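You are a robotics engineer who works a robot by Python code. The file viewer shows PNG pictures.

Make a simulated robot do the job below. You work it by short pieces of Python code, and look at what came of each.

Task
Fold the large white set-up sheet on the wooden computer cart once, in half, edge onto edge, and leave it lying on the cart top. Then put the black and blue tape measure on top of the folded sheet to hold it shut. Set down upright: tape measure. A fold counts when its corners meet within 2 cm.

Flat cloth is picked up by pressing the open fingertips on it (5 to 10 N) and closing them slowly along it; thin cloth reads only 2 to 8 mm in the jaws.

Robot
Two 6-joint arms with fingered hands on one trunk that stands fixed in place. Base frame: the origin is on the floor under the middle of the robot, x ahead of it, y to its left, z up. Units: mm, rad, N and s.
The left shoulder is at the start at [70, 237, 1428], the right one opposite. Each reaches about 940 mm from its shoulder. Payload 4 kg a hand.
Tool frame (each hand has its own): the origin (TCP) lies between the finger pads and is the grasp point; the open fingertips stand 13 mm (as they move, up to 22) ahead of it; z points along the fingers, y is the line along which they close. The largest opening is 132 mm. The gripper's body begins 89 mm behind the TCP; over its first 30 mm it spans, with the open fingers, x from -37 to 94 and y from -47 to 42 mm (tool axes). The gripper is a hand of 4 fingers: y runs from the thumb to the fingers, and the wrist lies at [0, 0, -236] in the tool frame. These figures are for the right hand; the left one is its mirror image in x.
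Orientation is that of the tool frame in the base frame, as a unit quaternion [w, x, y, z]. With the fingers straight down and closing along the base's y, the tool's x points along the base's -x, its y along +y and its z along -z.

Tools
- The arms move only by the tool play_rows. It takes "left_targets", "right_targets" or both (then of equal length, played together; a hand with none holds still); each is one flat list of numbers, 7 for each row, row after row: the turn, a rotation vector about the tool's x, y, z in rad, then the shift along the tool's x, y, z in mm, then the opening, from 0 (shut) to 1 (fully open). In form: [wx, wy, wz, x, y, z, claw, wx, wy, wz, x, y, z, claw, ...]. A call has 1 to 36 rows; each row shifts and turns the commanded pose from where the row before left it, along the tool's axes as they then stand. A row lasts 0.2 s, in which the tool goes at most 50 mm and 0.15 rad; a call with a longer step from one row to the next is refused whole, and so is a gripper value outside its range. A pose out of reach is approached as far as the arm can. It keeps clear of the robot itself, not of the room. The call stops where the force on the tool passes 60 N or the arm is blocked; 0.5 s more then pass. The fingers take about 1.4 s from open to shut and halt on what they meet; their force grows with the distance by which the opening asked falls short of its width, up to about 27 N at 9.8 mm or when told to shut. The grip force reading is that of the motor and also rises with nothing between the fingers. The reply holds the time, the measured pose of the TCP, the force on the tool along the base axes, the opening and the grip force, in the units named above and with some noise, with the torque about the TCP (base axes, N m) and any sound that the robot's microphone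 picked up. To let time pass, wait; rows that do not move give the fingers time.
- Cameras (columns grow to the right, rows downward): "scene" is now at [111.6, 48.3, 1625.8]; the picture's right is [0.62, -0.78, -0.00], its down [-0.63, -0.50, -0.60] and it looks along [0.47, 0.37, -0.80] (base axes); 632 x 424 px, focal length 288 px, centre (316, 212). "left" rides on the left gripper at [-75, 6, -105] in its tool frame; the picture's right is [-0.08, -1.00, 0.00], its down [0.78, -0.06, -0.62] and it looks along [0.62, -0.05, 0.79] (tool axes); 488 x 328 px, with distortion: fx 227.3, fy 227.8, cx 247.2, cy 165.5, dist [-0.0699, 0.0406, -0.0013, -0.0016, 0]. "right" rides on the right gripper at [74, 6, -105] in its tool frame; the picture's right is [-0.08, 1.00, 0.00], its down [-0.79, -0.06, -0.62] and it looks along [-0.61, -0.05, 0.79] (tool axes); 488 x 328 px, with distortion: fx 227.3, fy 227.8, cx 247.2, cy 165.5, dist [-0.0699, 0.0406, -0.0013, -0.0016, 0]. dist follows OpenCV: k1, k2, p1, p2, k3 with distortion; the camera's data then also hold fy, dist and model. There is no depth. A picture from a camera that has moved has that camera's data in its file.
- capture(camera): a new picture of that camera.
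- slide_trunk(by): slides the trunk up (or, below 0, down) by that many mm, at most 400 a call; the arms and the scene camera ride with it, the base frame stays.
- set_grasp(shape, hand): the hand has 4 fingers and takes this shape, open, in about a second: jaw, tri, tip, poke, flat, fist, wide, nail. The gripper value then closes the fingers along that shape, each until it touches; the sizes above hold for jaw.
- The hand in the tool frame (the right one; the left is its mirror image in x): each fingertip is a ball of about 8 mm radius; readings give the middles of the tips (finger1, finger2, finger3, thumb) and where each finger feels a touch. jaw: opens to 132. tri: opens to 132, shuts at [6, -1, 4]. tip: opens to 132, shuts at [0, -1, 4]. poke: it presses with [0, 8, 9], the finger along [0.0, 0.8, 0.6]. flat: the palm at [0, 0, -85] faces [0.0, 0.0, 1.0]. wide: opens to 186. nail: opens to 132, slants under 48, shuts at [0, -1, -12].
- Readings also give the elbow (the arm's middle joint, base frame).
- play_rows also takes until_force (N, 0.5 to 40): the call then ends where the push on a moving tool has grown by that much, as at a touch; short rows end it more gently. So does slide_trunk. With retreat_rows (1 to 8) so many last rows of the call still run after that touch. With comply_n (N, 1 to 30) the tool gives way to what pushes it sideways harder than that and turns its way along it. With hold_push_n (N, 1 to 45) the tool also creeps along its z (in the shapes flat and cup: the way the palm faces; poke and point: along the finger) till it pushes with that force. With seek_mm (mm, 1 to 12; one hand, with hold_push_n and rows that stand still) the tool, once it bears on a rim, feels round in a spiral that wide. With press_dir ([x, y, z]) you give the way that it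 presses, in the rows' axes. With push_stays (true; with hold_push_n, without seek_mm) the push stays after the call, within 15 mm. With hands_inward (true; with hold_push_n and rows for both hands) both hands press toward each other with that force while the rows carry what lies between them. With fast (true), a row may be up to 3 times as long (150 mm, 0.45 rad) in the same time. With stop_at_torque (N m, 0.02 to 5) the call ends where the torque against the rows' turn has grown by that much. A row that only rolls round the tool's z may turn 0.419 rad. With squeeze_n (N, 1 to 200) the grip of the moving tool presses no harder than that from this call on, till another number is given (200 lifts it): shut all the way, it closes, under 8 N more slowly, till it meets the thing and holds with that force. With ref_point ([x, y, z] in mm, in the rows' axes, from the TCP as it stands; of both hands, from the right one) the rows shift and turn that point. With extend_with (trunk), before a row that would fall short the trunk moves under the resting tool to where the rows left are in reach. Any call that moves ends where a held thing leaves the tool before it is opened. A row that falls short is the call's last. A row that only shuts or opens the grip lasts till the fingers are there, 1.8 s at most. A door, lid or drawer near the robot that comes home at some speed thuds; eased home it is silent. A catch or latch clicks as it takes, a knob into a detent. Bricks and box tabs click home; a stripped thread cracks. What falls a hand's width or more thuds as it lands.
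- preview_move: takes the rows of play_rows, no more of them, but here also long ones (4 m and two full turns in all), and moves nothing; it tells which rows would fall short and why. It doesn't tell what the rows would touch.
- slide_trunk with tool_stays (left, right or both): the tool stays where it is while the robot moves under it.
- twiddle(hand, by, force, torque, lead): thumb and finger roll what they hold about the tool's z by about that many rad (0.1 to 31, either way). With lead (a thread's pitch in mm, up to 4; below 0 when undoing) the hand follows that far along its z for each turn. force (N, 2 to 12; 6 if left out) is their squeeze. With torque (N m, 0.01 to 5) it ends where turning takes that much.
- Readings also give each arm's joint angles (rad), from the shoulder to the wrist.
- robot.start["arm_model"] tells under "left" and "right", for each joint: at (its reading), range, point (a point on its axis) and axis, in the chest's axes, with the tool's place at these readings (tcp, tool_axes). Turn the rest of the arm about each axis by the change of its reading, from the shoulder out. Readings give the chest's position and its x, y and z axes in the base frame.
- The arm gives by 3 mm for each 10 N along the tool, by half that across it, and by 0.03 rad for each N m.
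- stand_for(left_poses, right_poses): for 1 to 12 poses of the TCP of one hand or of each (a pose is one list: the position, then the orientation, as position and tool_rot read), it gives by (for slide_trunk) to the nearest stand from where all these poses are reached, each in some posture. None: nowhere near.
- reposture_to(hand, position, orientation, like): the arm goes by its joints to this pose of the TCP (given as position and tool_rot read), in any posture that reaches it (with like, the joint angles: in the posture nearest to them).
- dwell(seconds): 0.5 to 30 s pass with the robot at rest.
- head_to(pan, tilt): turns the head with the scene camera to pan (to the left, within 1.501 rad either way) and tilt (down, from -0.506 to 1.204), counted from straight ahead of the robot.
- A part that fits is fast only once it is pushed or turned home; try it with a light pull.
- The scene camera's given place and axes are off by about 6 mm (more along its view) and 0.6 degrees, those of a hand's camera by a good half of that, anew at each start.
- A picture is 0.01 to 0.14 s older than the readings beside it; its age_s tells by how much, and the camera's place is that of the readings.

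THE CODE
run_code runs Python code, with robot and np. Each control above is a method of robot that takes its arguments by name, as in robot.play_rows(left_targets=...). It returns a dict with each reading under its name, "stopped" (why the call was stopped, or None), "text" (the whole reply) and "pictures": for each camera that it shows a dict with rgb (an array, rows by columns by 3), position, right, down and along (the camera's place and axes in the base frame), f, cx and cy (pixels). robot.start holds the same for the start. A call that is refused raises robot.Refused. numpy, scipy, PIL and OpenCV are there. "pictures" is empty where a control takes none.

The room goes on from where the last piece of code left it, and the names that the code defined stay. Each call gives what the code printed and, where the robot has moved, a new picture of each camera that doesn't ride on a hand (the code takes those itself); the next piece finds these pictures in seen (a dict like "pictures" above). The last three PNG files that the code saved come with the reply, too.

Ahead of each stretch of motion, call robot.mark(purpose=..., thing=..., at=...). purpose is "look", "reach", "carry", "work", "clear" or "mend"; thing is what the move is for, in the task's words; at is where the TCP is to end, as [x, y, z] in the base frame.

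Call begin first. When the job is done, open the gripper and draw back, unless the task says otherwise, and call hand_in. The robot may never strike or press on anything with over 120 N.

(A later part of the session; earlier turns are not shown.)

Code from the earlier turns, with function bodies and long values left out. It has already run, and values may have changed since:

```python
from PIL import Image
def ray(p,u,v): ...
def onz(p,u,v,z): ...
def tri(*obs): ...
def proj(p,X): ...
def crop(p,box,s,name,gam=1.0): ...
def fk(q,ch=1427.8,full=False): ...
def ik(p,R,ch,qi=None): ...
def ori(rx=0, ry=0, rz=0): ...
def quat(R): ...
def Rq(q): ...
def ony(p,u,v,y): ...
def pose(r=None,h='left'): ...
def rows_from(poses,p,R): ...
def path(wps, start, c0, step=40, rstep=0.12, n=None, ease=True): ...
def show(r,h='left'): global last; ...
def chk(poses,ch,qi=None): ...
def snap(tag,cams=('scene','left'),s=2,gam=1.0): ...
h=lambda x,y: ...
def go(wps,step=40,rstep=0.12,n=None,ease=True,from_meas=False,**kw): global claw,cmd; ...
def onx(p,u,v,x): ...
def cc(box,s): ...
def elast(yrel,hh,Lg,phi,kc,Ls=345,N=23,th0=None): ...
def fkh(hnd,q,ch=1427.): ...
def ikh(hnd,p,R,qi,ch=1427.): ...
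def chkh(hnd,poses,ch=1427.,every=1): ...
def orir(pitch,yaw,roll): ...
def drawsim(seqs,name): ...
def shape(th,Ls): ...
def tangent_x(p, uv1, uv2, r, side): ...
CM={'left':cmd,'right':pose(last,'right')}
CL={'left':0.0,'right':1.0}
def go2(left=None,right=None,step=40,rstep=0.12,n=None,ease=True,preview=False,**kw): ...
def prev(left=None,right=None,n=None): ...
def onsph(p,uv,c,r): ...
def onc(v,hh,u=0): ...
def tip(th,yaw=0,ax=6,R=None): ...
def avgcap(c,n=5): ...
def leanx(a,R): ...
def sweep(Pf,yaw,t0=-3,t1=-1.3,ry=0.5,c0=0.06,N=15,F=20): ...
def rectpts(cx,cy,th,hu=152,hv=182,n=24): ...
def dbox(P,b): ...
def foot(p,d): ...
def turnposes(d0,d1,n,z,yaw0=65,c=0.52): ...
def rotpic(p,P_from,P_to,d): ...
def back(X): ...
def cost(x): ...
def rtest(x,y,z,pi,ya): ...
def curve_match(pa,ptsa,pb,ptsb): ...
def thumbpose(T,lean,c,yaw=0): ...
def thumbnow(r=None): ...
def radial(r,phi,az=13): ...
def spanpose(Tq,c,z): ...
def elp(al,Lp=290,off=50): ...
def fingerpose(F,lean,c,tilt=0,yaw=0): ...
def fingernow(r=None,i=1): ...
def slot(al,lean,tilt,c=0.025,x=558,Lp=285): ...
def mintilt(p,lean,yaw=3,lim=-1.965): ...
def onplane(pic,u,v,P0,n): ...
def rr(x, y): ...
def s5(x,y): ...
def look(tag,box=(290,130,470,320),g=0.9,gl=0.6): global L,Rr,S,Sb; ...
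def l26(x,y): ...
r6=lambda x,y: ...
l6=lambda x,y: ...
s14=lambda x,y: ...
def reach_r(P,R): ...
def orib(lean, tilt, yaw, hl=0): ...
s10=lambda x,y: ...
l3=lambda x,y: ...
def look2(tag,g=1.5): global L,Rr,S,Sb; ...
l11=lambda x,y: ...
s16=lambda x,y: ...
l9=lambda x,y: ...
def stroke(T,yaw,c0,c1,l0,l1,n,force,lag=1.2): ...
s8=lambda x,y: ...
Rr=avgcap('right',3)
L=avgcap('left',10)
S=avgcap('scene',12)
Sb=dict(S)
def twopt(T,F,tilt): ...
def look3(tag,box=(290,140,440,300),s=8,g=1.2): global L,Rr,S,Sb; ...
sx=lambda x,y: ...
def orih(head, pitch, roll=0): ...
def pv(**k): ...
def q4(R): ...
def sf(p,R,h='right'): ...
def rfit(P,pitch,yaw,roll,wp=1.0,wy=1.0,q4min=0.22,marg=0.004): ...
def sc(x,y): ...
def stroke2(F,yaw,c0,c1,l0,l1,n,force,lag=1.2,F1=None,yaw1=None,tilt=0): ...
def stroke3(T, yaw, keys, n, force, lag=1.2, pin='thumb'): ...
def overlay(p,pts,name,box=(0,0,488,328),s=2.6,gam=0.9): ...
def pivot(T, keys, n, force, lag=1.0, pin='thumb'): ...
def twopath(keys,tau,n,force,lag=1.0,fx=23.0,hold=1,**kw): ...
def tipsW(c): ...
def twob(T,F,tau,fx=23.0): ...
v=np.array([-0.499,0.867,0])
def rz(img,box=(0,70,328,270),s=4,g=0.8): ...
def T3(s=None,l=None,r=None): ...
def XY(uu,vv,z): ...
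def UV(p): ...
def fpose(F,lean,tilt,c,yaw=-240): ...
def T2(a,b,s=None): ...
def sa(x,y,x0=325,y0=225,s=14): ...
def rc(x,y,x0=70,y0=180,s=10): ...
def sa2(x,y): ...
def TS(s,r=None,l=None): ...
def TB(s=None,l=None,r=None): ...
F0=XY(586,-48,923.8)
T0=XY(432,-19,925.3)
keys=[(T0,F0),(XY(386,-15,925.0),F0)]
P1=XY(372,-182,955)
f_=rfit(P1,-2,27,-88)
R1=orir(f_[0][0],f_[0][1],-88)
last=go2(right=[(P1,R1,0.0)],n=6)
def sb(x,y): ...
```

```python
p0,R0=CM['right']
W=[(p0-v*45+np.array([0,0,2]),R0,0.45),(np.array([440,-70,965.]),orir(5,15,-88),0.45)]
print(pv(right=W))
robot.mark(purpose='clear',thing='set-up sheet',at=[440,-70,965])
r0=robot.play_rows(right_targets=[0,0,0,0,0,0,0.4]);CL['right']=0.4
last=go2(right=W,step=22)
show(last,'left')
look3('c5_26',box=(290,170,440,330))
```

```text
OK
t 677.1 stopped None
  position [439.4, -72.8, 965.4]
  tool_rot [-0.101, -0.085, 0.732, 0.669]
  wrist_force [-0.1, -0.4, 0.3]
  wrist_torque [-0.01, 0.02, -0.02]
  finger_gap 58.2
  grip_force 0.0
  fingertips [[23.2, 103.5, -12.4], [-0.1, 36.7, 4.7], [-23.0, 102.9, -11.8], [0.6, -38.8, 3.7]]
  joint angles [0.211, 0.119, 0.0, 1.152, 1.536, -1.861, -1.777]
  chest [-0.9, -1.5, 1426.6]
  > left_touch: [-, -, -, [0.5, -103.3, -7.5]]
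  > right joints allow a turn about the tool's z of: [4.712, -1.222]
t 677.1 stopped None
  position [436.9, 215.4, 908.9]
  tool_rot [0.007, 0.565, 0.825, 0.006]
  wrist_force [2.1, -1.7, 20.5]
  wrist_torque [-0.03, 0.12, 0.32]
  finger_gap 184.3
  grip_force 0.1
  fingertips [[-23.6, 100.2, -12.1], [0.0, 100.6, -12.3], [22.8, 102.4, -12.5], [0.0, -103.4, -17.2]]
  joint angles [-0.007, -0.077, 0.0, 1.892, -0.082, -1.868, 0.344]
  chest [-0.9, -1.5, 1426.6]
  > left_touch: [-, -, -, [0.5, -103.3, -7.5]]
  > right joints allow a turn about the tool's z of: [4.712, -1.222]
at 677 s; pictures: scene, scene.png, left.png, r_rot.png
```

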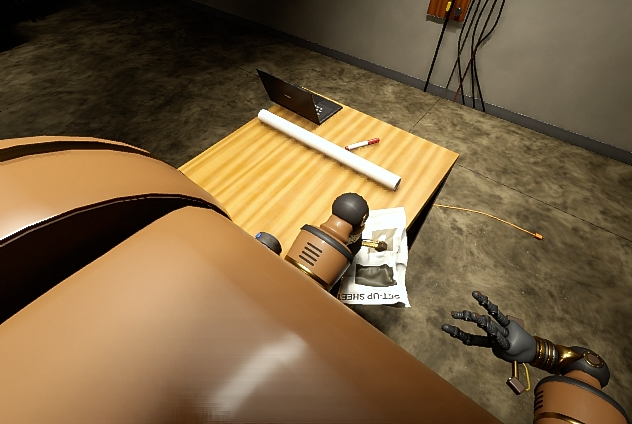

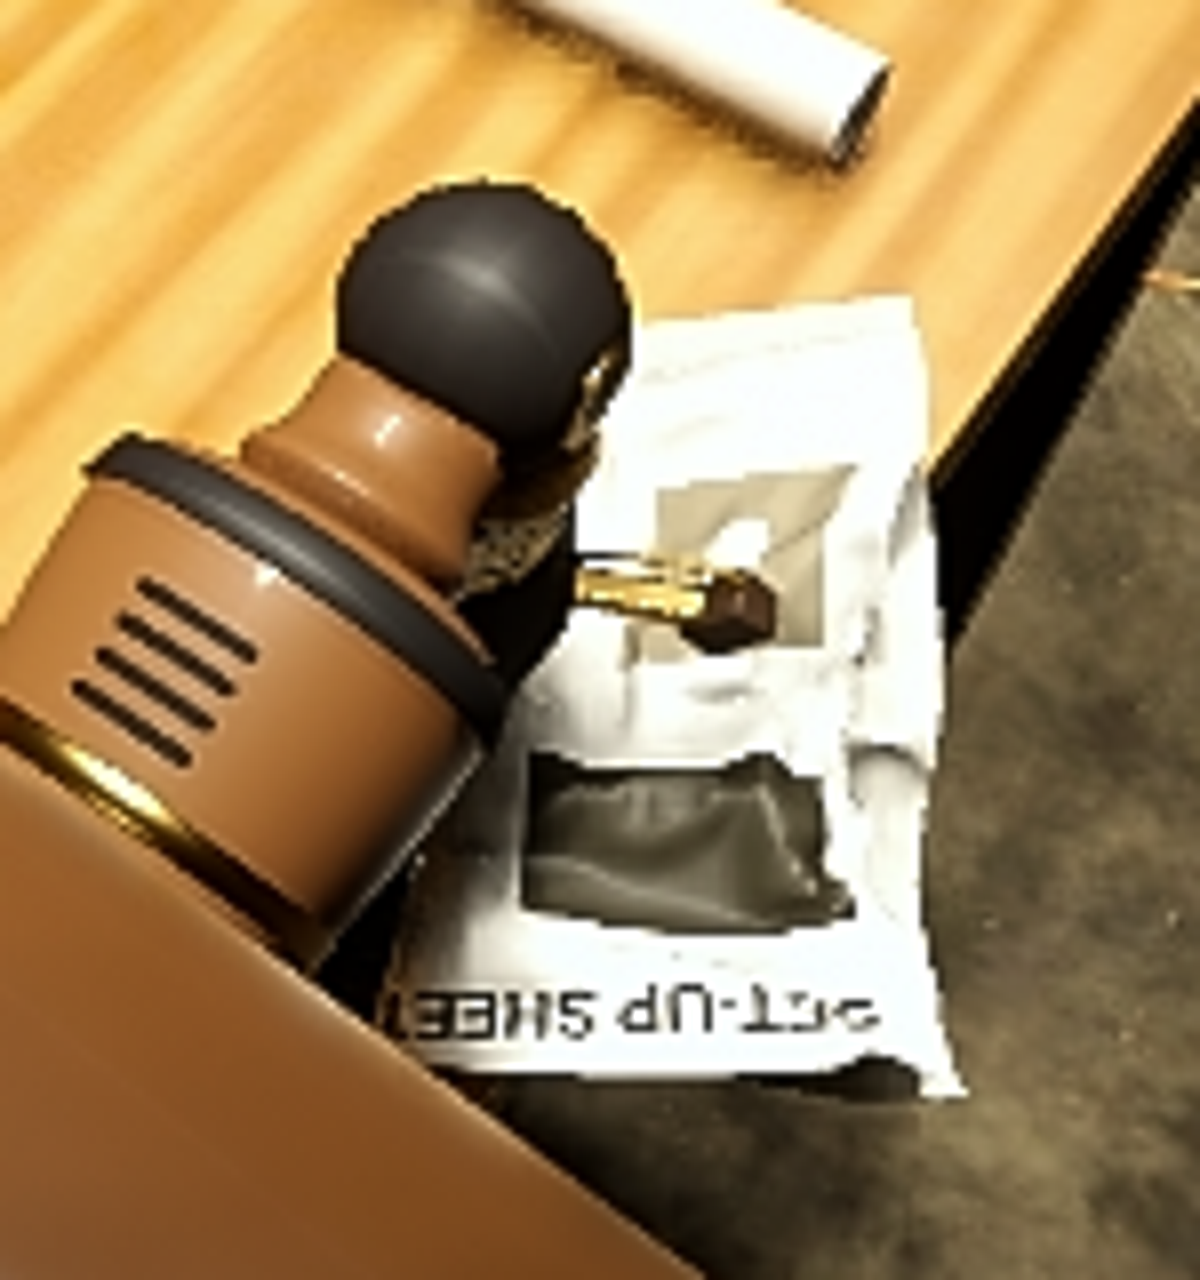

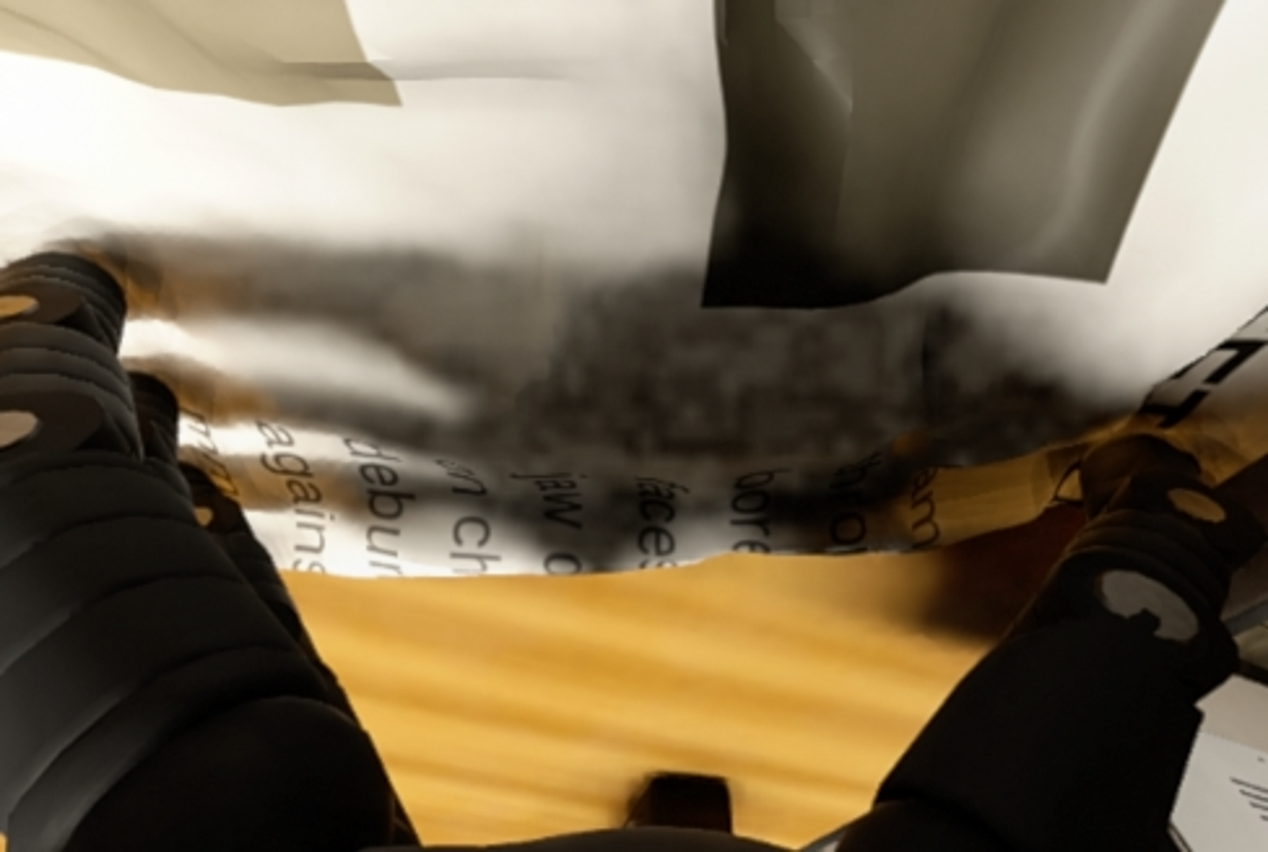

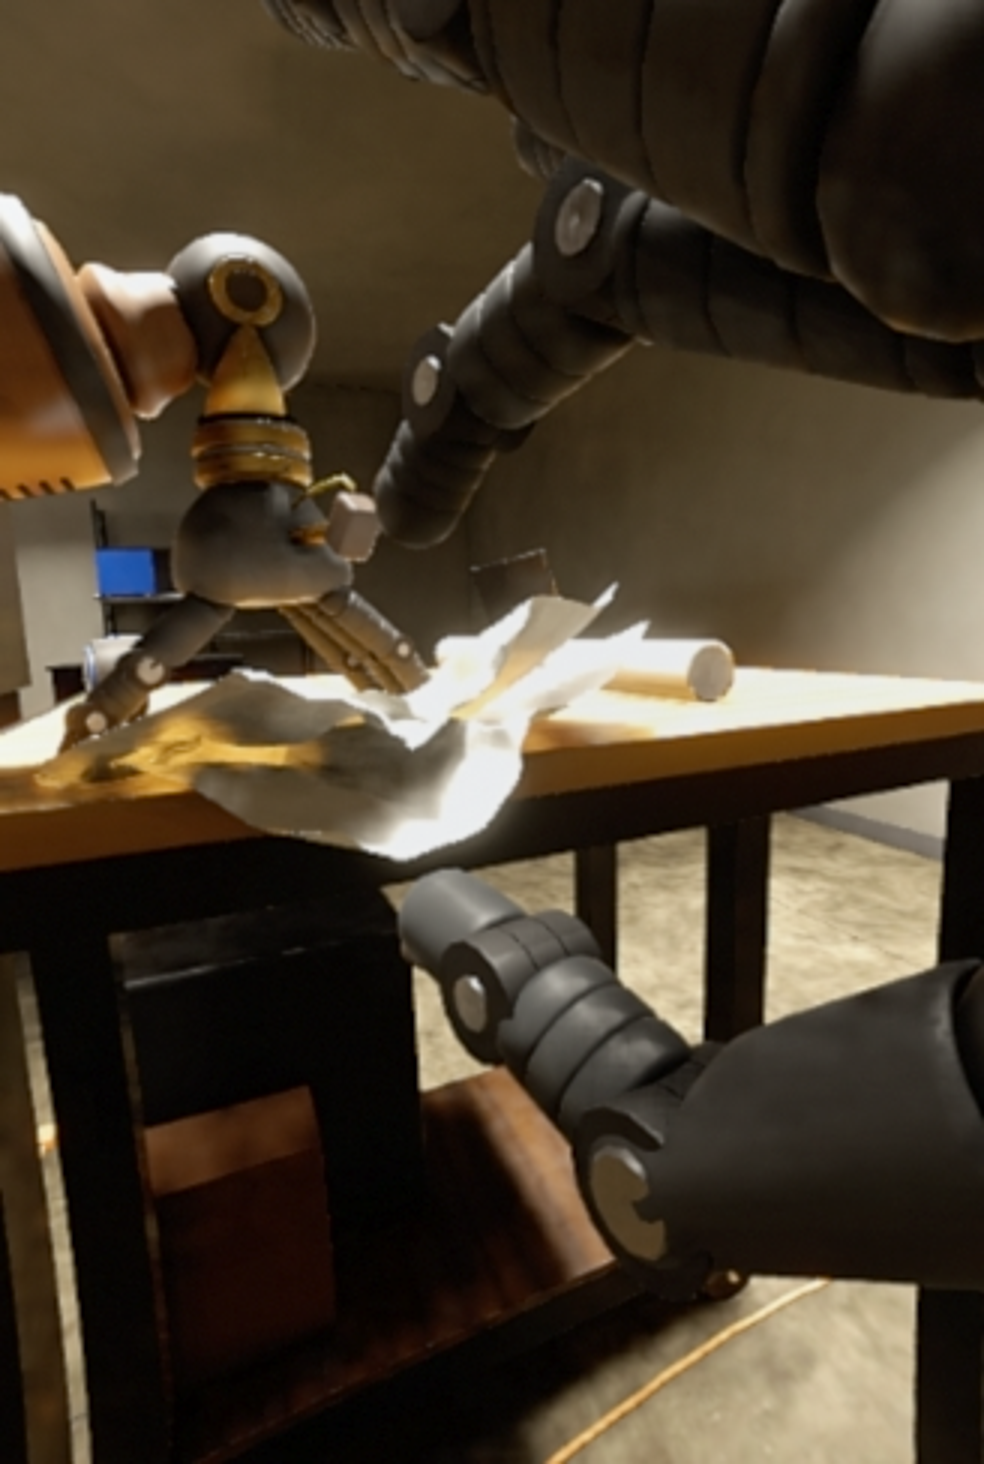

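```python
CM['left']=pose(last,'left')
T0=thumbnow();F0=fingernow(i=1);print(T0,F0)
a0=np.arctan2(*(F0-T0)[1::-1]);g=204.0
keys=[]
for s in np.linspace(0,1,9):
    a=a0+np.radians(60)*s
    T=np.array([T0[0]+(458-T0[0])*s, T0[1]+(212-T0[1])*(1-(1-s)**1.6), T0[2]])
    keys.append((T,np.r_[T[:2]+g*np.array([np.cos(a),np.sin(a)]),F0[2]]))
print(keys[-1])
robot.mark(purpose='carry',thing='set-up sheet',at=[float(x) for x in twob(*keys[-1],0,0)[0]])
last=twopath(keys,0,20,11,fx=0)
print(thumbnow(),[fingernow(i=i) for i in range(3)])
look3('c5_27',box=(250,130,400,290))
```

```text
[340.19 177.99 924.26] [530.46 251.74 922.99]
(array([458.  , 212.  , 924.26]), array([489.26, 413.59, 922.99]))
t 682.0 stopped None
  position [471.4, 311.7, 907.8]
  tool_rot [-0.001, 0.087, 0.996, 0.005]
  wrist_force [-1.0, -1.1, 9.6]
  wrist_torque [-0.15, -0.07, -0.23]
  finger_gap 185.8
  grip_force 0.0
  fingertips [[-24.0, 102.8, -12.9], [0.1, 103.0, -12.9], [23.6, 106.7, -16.6], [0.0, -103.4, -17.2]]
  joint angles [0.098, 0.225, 0.0, 1.749, 0.22, -1.843, 1.433]
  chest [0.6, -1.1, 1426.4]
  > left joints allow a turn about the tool's z of: [4.363, -1.571]
[453.49 209.7  923.99] [array([512.87, 408.65, 921.64]), array([489.17, 413.02, 921.71]), array([466.68, 420.7 , 925.51])]
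at 682 s; pictures: scene, scene.png, left.png, r_rot.png
```

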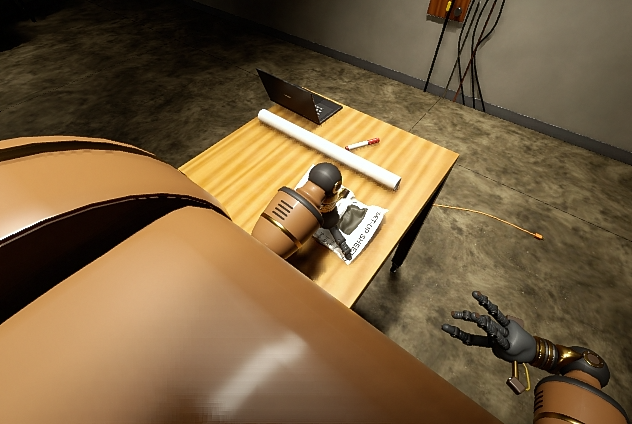

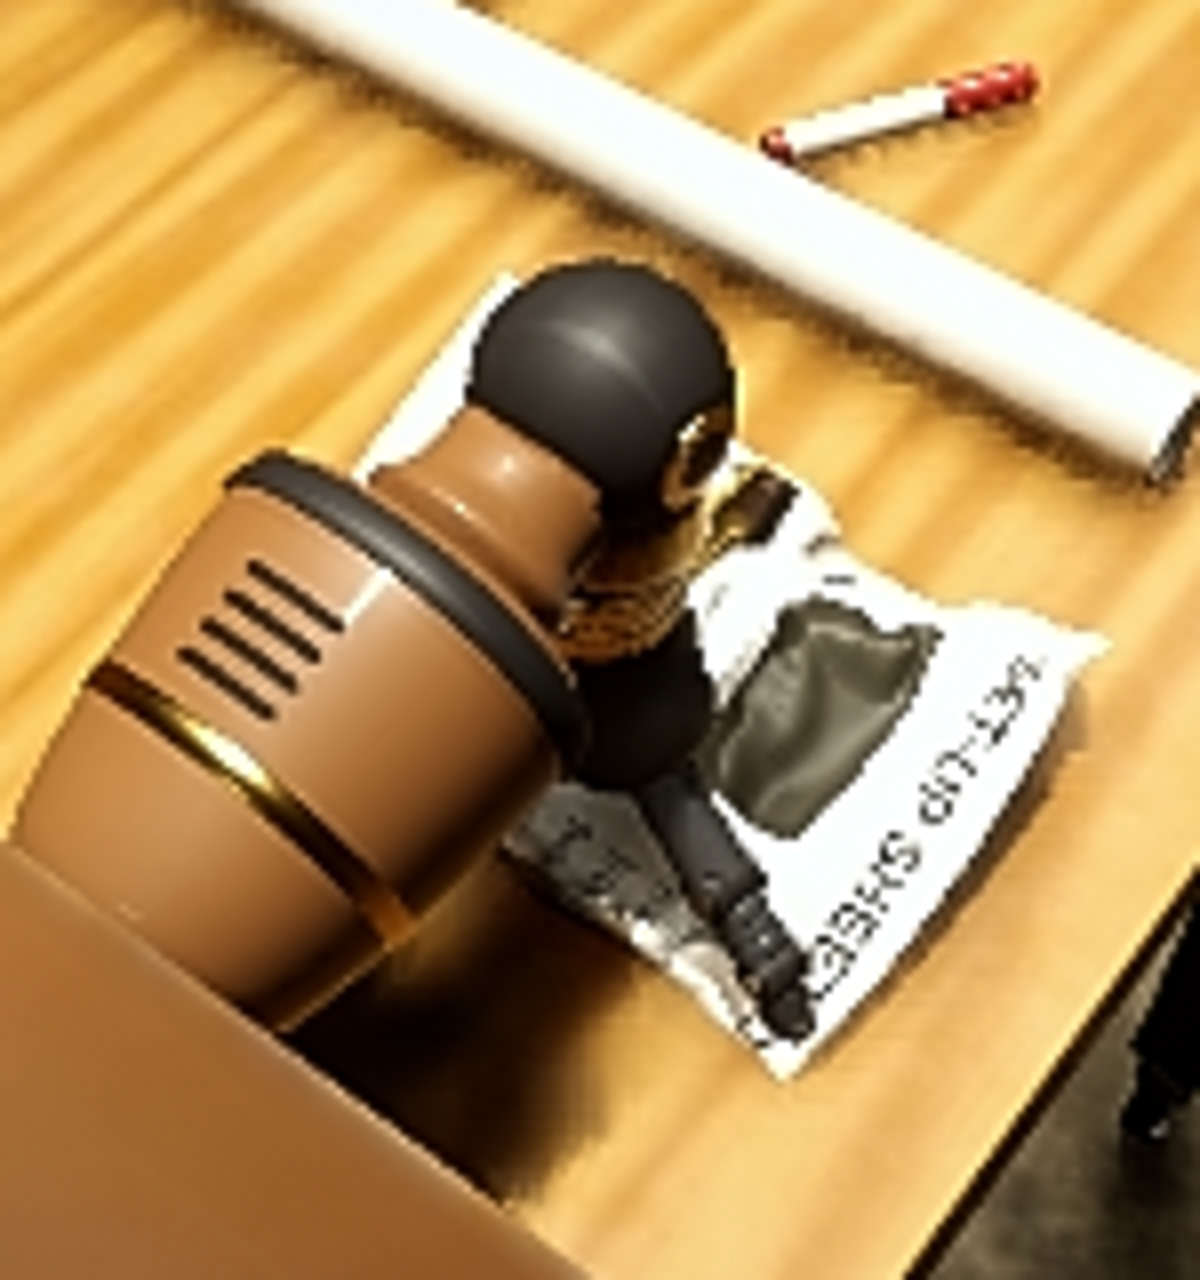

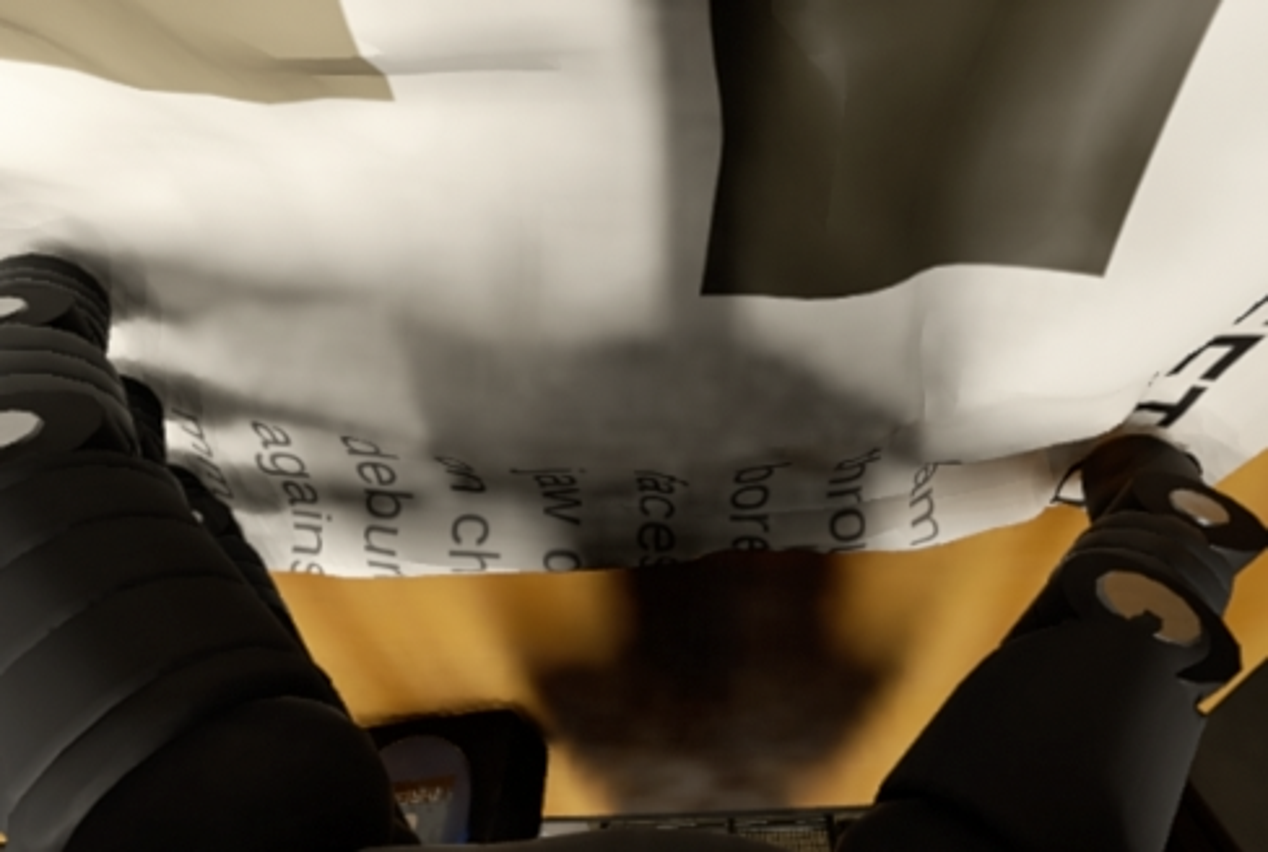

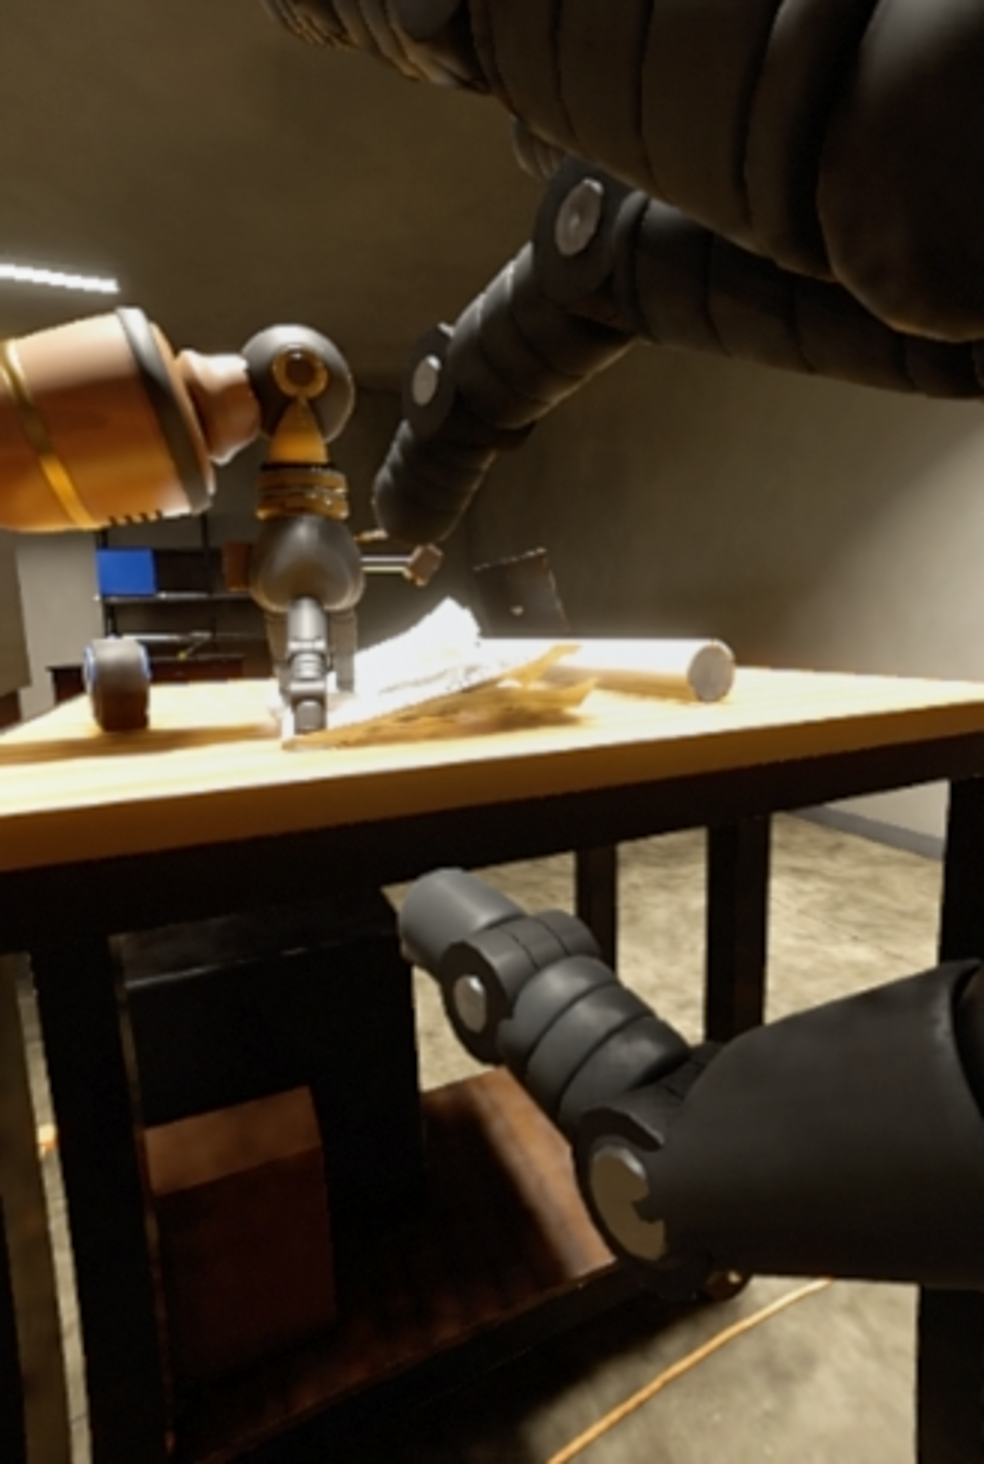

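```python
CM['left']=pose(last,'left');p0,R0=CM['left']
W=[(p0+np.array([0,0,30.]),orib(0,1,-10),0.98),(np.array([510,325,1005.]),orib(0,9,-6),0.9),(np.array([575,335,1055.]),orib(0,14,0),0.9)]
print(pv(left=W))
robot.mark(purpose='look',thing='set-up sheet',at=[575,335,1055])
last=go2(left=W,step=25)
look3('c5_28',box=(250,130,400,290))
def sb(x,y): return sa(x,y,250,130,8)
```

```text
OK
t 684.9 stopped None
  position [577.2, 334.6, 1051.3]
  tool_rot [0.119, -0.005, 0.993, 0.001]
  wrist_force [0.9, -0.2, 0.3]
  wrist_torque [0.01, 0.04, 0.06]
  finger_gap 166.7
  grip_force 0.0
  fingertips [[-23.5, 92.0, -7.1], [0.1, 91.3, -5.8], [23.3, 92.4, -7.0], [-0.4, -93.2, -8.3]]
  joint angles [0.361, 0.319, 0.0, 1.801, 0.332, -1.915, 1.655]
  chest [0.8, 0.7, 1427.1]
  > left joints allow a turn about the tool's z of: [4.538, -1.222]
at 685 s; pictures: scene, scene.png, left.png, r_rot.png
```

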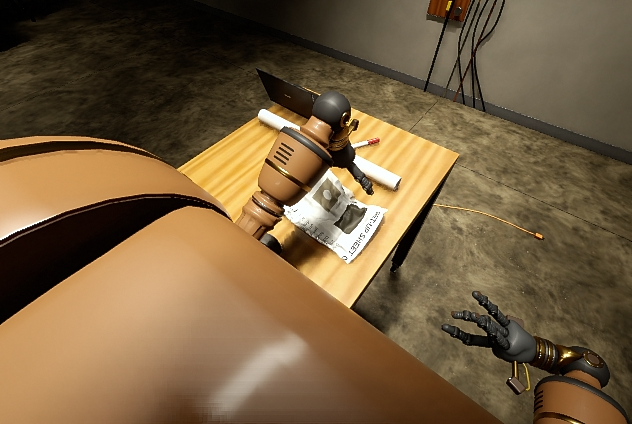

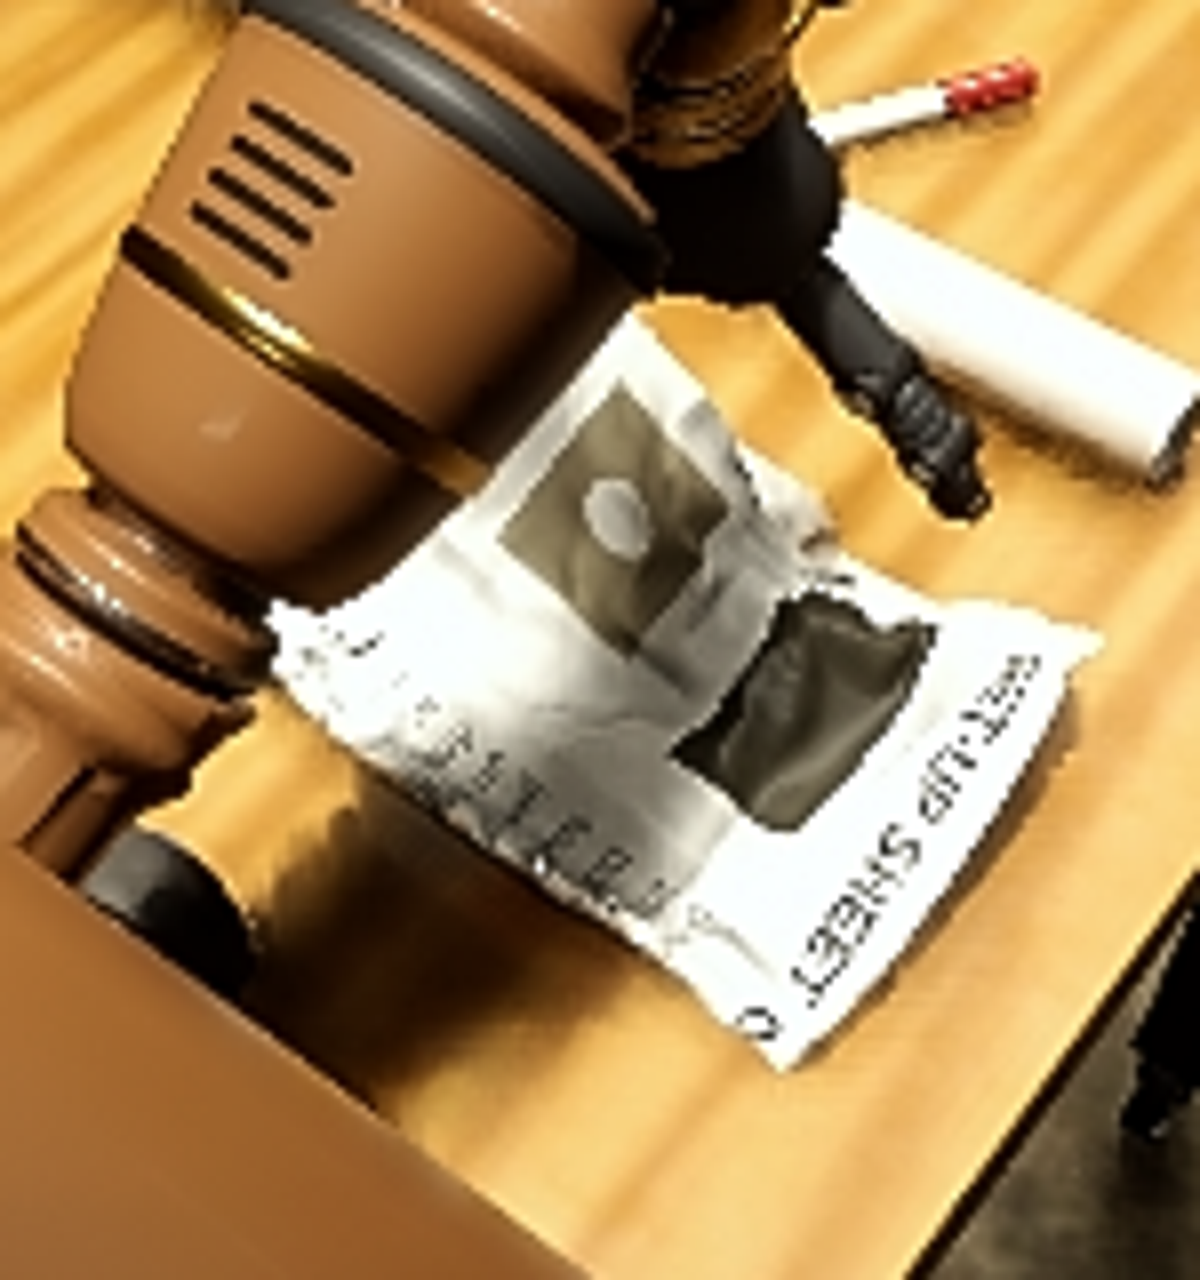

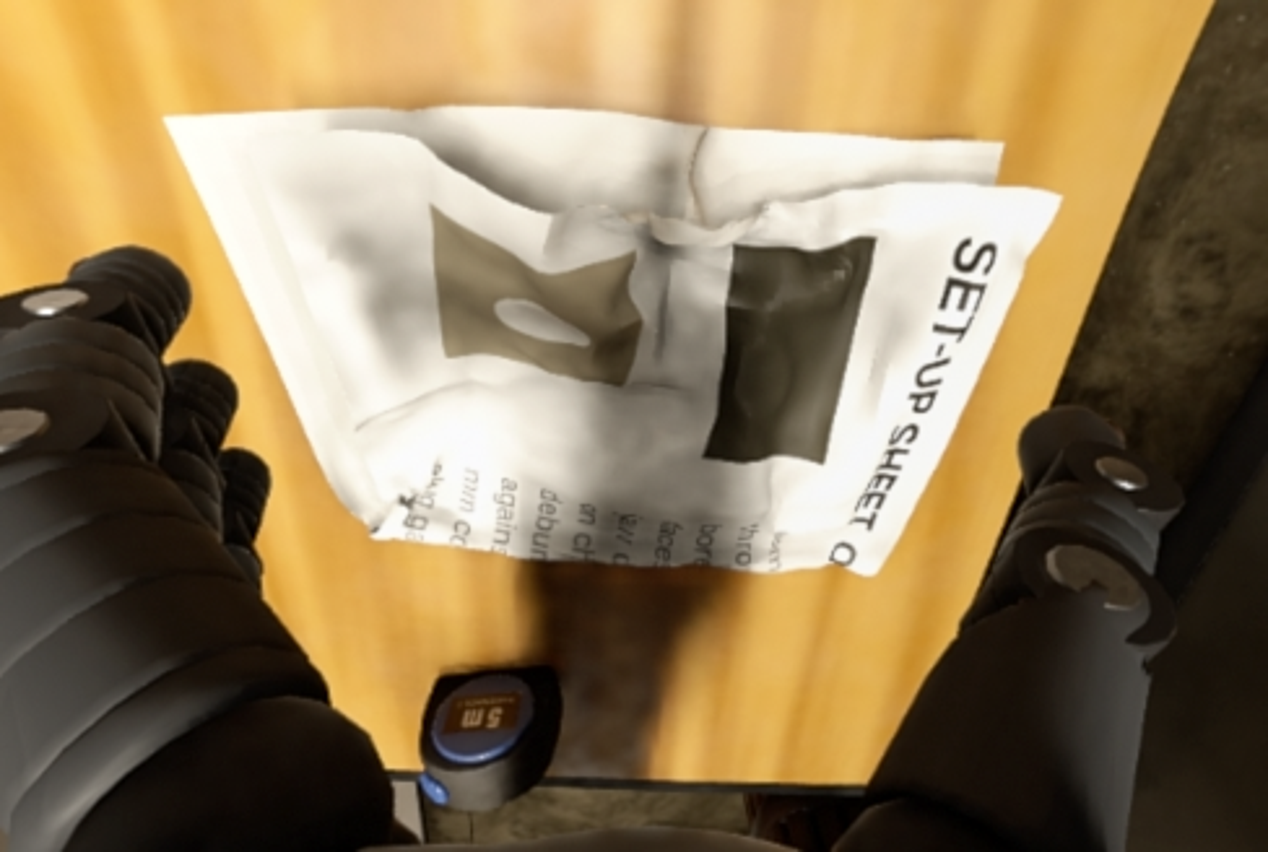

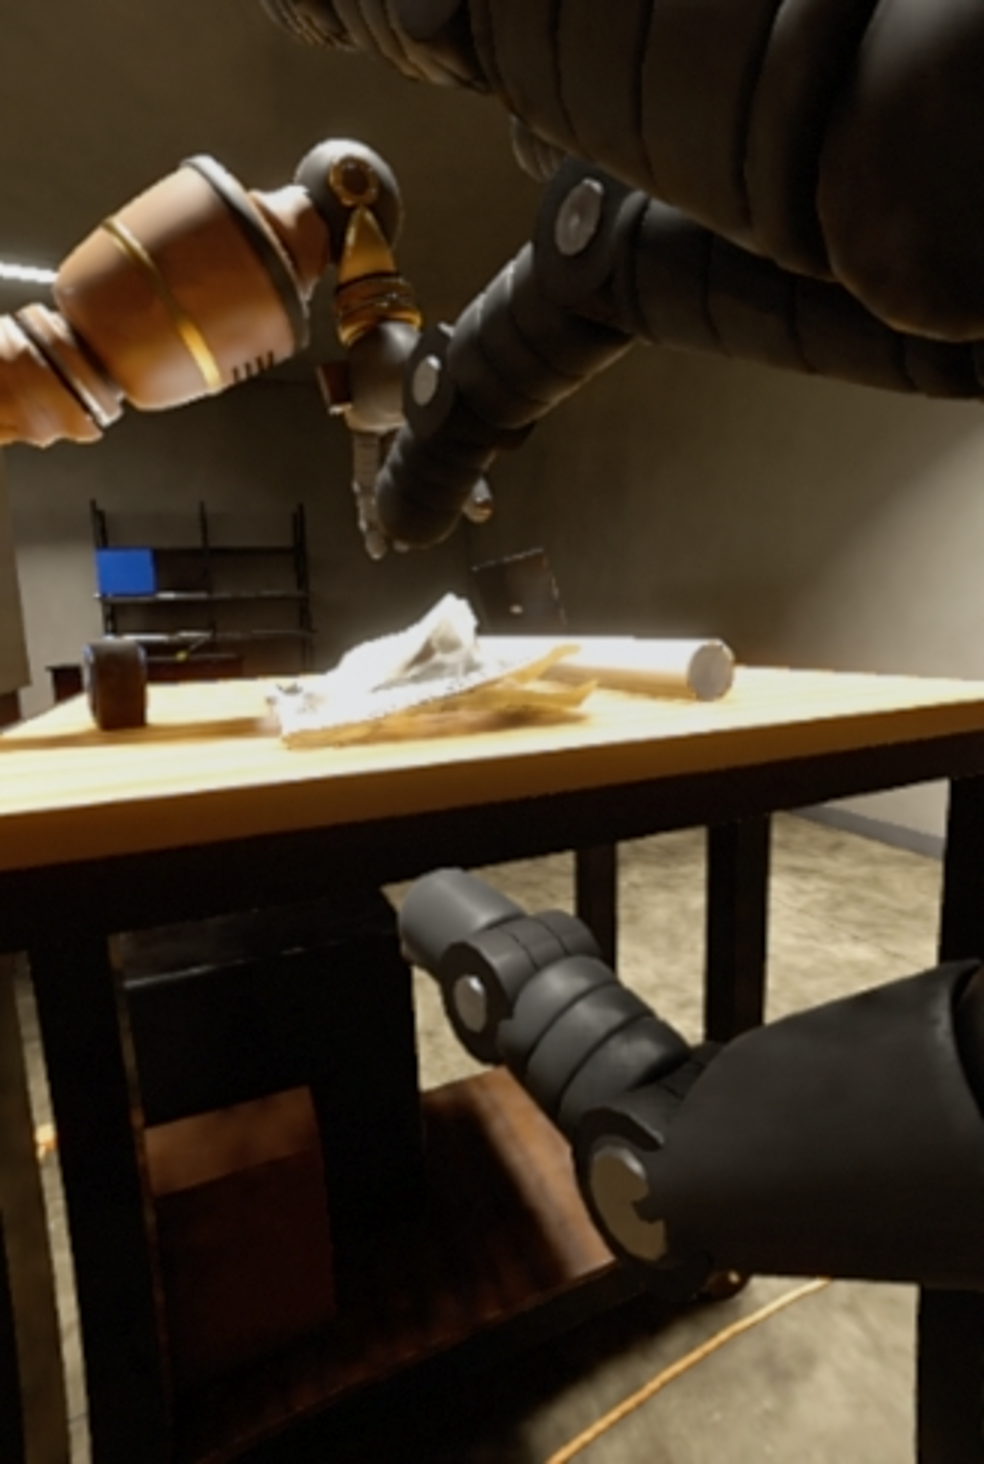

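```python
def TB(s=None,l=None,r=None):
    o=[]
    if s:o.append((Sb,*sb(*s)))
    if l:o.append((L,*l26(*l)))
    if r:o.append((Rr,*rr(*r)))
    X,e=tri(*o);return X.round(0),np.round(e,1)
print('Anear',TB((1105,637),(1062,195),(579,646)),TB(None,(1062,195),(579,646)))
print('Bnear',TB(None,(1003,143),(597,681)))
print('apex',TB((783,1072),(873,576),(286,745)))
print('dr',TB((668,752),(703,458)),TB((790,835),(824,464)),TB((940,625),(876,237)),TB((812,590),(733,245)))
print('lr',TB((497,535),(445,357)),TB((627,663),(624,386)),TB((620,377),(430,203)),TB((730,510),(637,250)))
print('farend',TB((272,605),(372,535)))
print('Bfar',[onz(L,*l26(165,118),z).round(0) for z in (930,950,970,990)])
a=np.clip((L['rgb'].astype(float)-150)/105,0,1)**1.6*255
Image.fromarray(a.astype(np.uint8)).crop((50,25,290,225)).resize((240*6,200*6),Image.BICUBIC).save('a.png')
Image.fromarray(a.astype(np.uint8)).crop((220,25,420,230)).resize((200*6,205*6),Image.BICUBIC).save('b.png')
rz(Rr,(80,185,220,260),10,1.6).save('c.png')
```

```text
Anear (array([627., 200., 967.]), array([3.1, 3.5, 4.4])) (array([627., 205., 969.]), array([2.9, 2.9]))
Bnear (array([644., 214., 944.]), array([1., 1.]))
apex (array([435., 200., 920.]), array([0.5, 2.4, 2.1]))
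dr (array([508., 302., 934.]), array([0.2, 0.2])) (array([508., 247., 932.]), array([1.2, 1.2])) (array([609., 252., 947.]), array([0.1, 0.1])) (array([601., 303., 938.]), array([0.1, 0.1]))
lr (array([547., 414., 938.]), array([0.4, 0.4])) (array([536., 341., 927.]), array([1.2, 1.2])) (array([610., 403., 982.]), array([0.5, 0.5])) (array([598., 340., 959.]), array([0.9, 0.9]))
farend (array([462., 452., 946.]), array([2.4, 2.4]))
Bfar [array([627., 513., 930.]), array([627., 499., 950.]), array([627., 484., 970.]), array([627., 470., 990.])]
at 685 s; pictures: a.png, b.png, c.png
```

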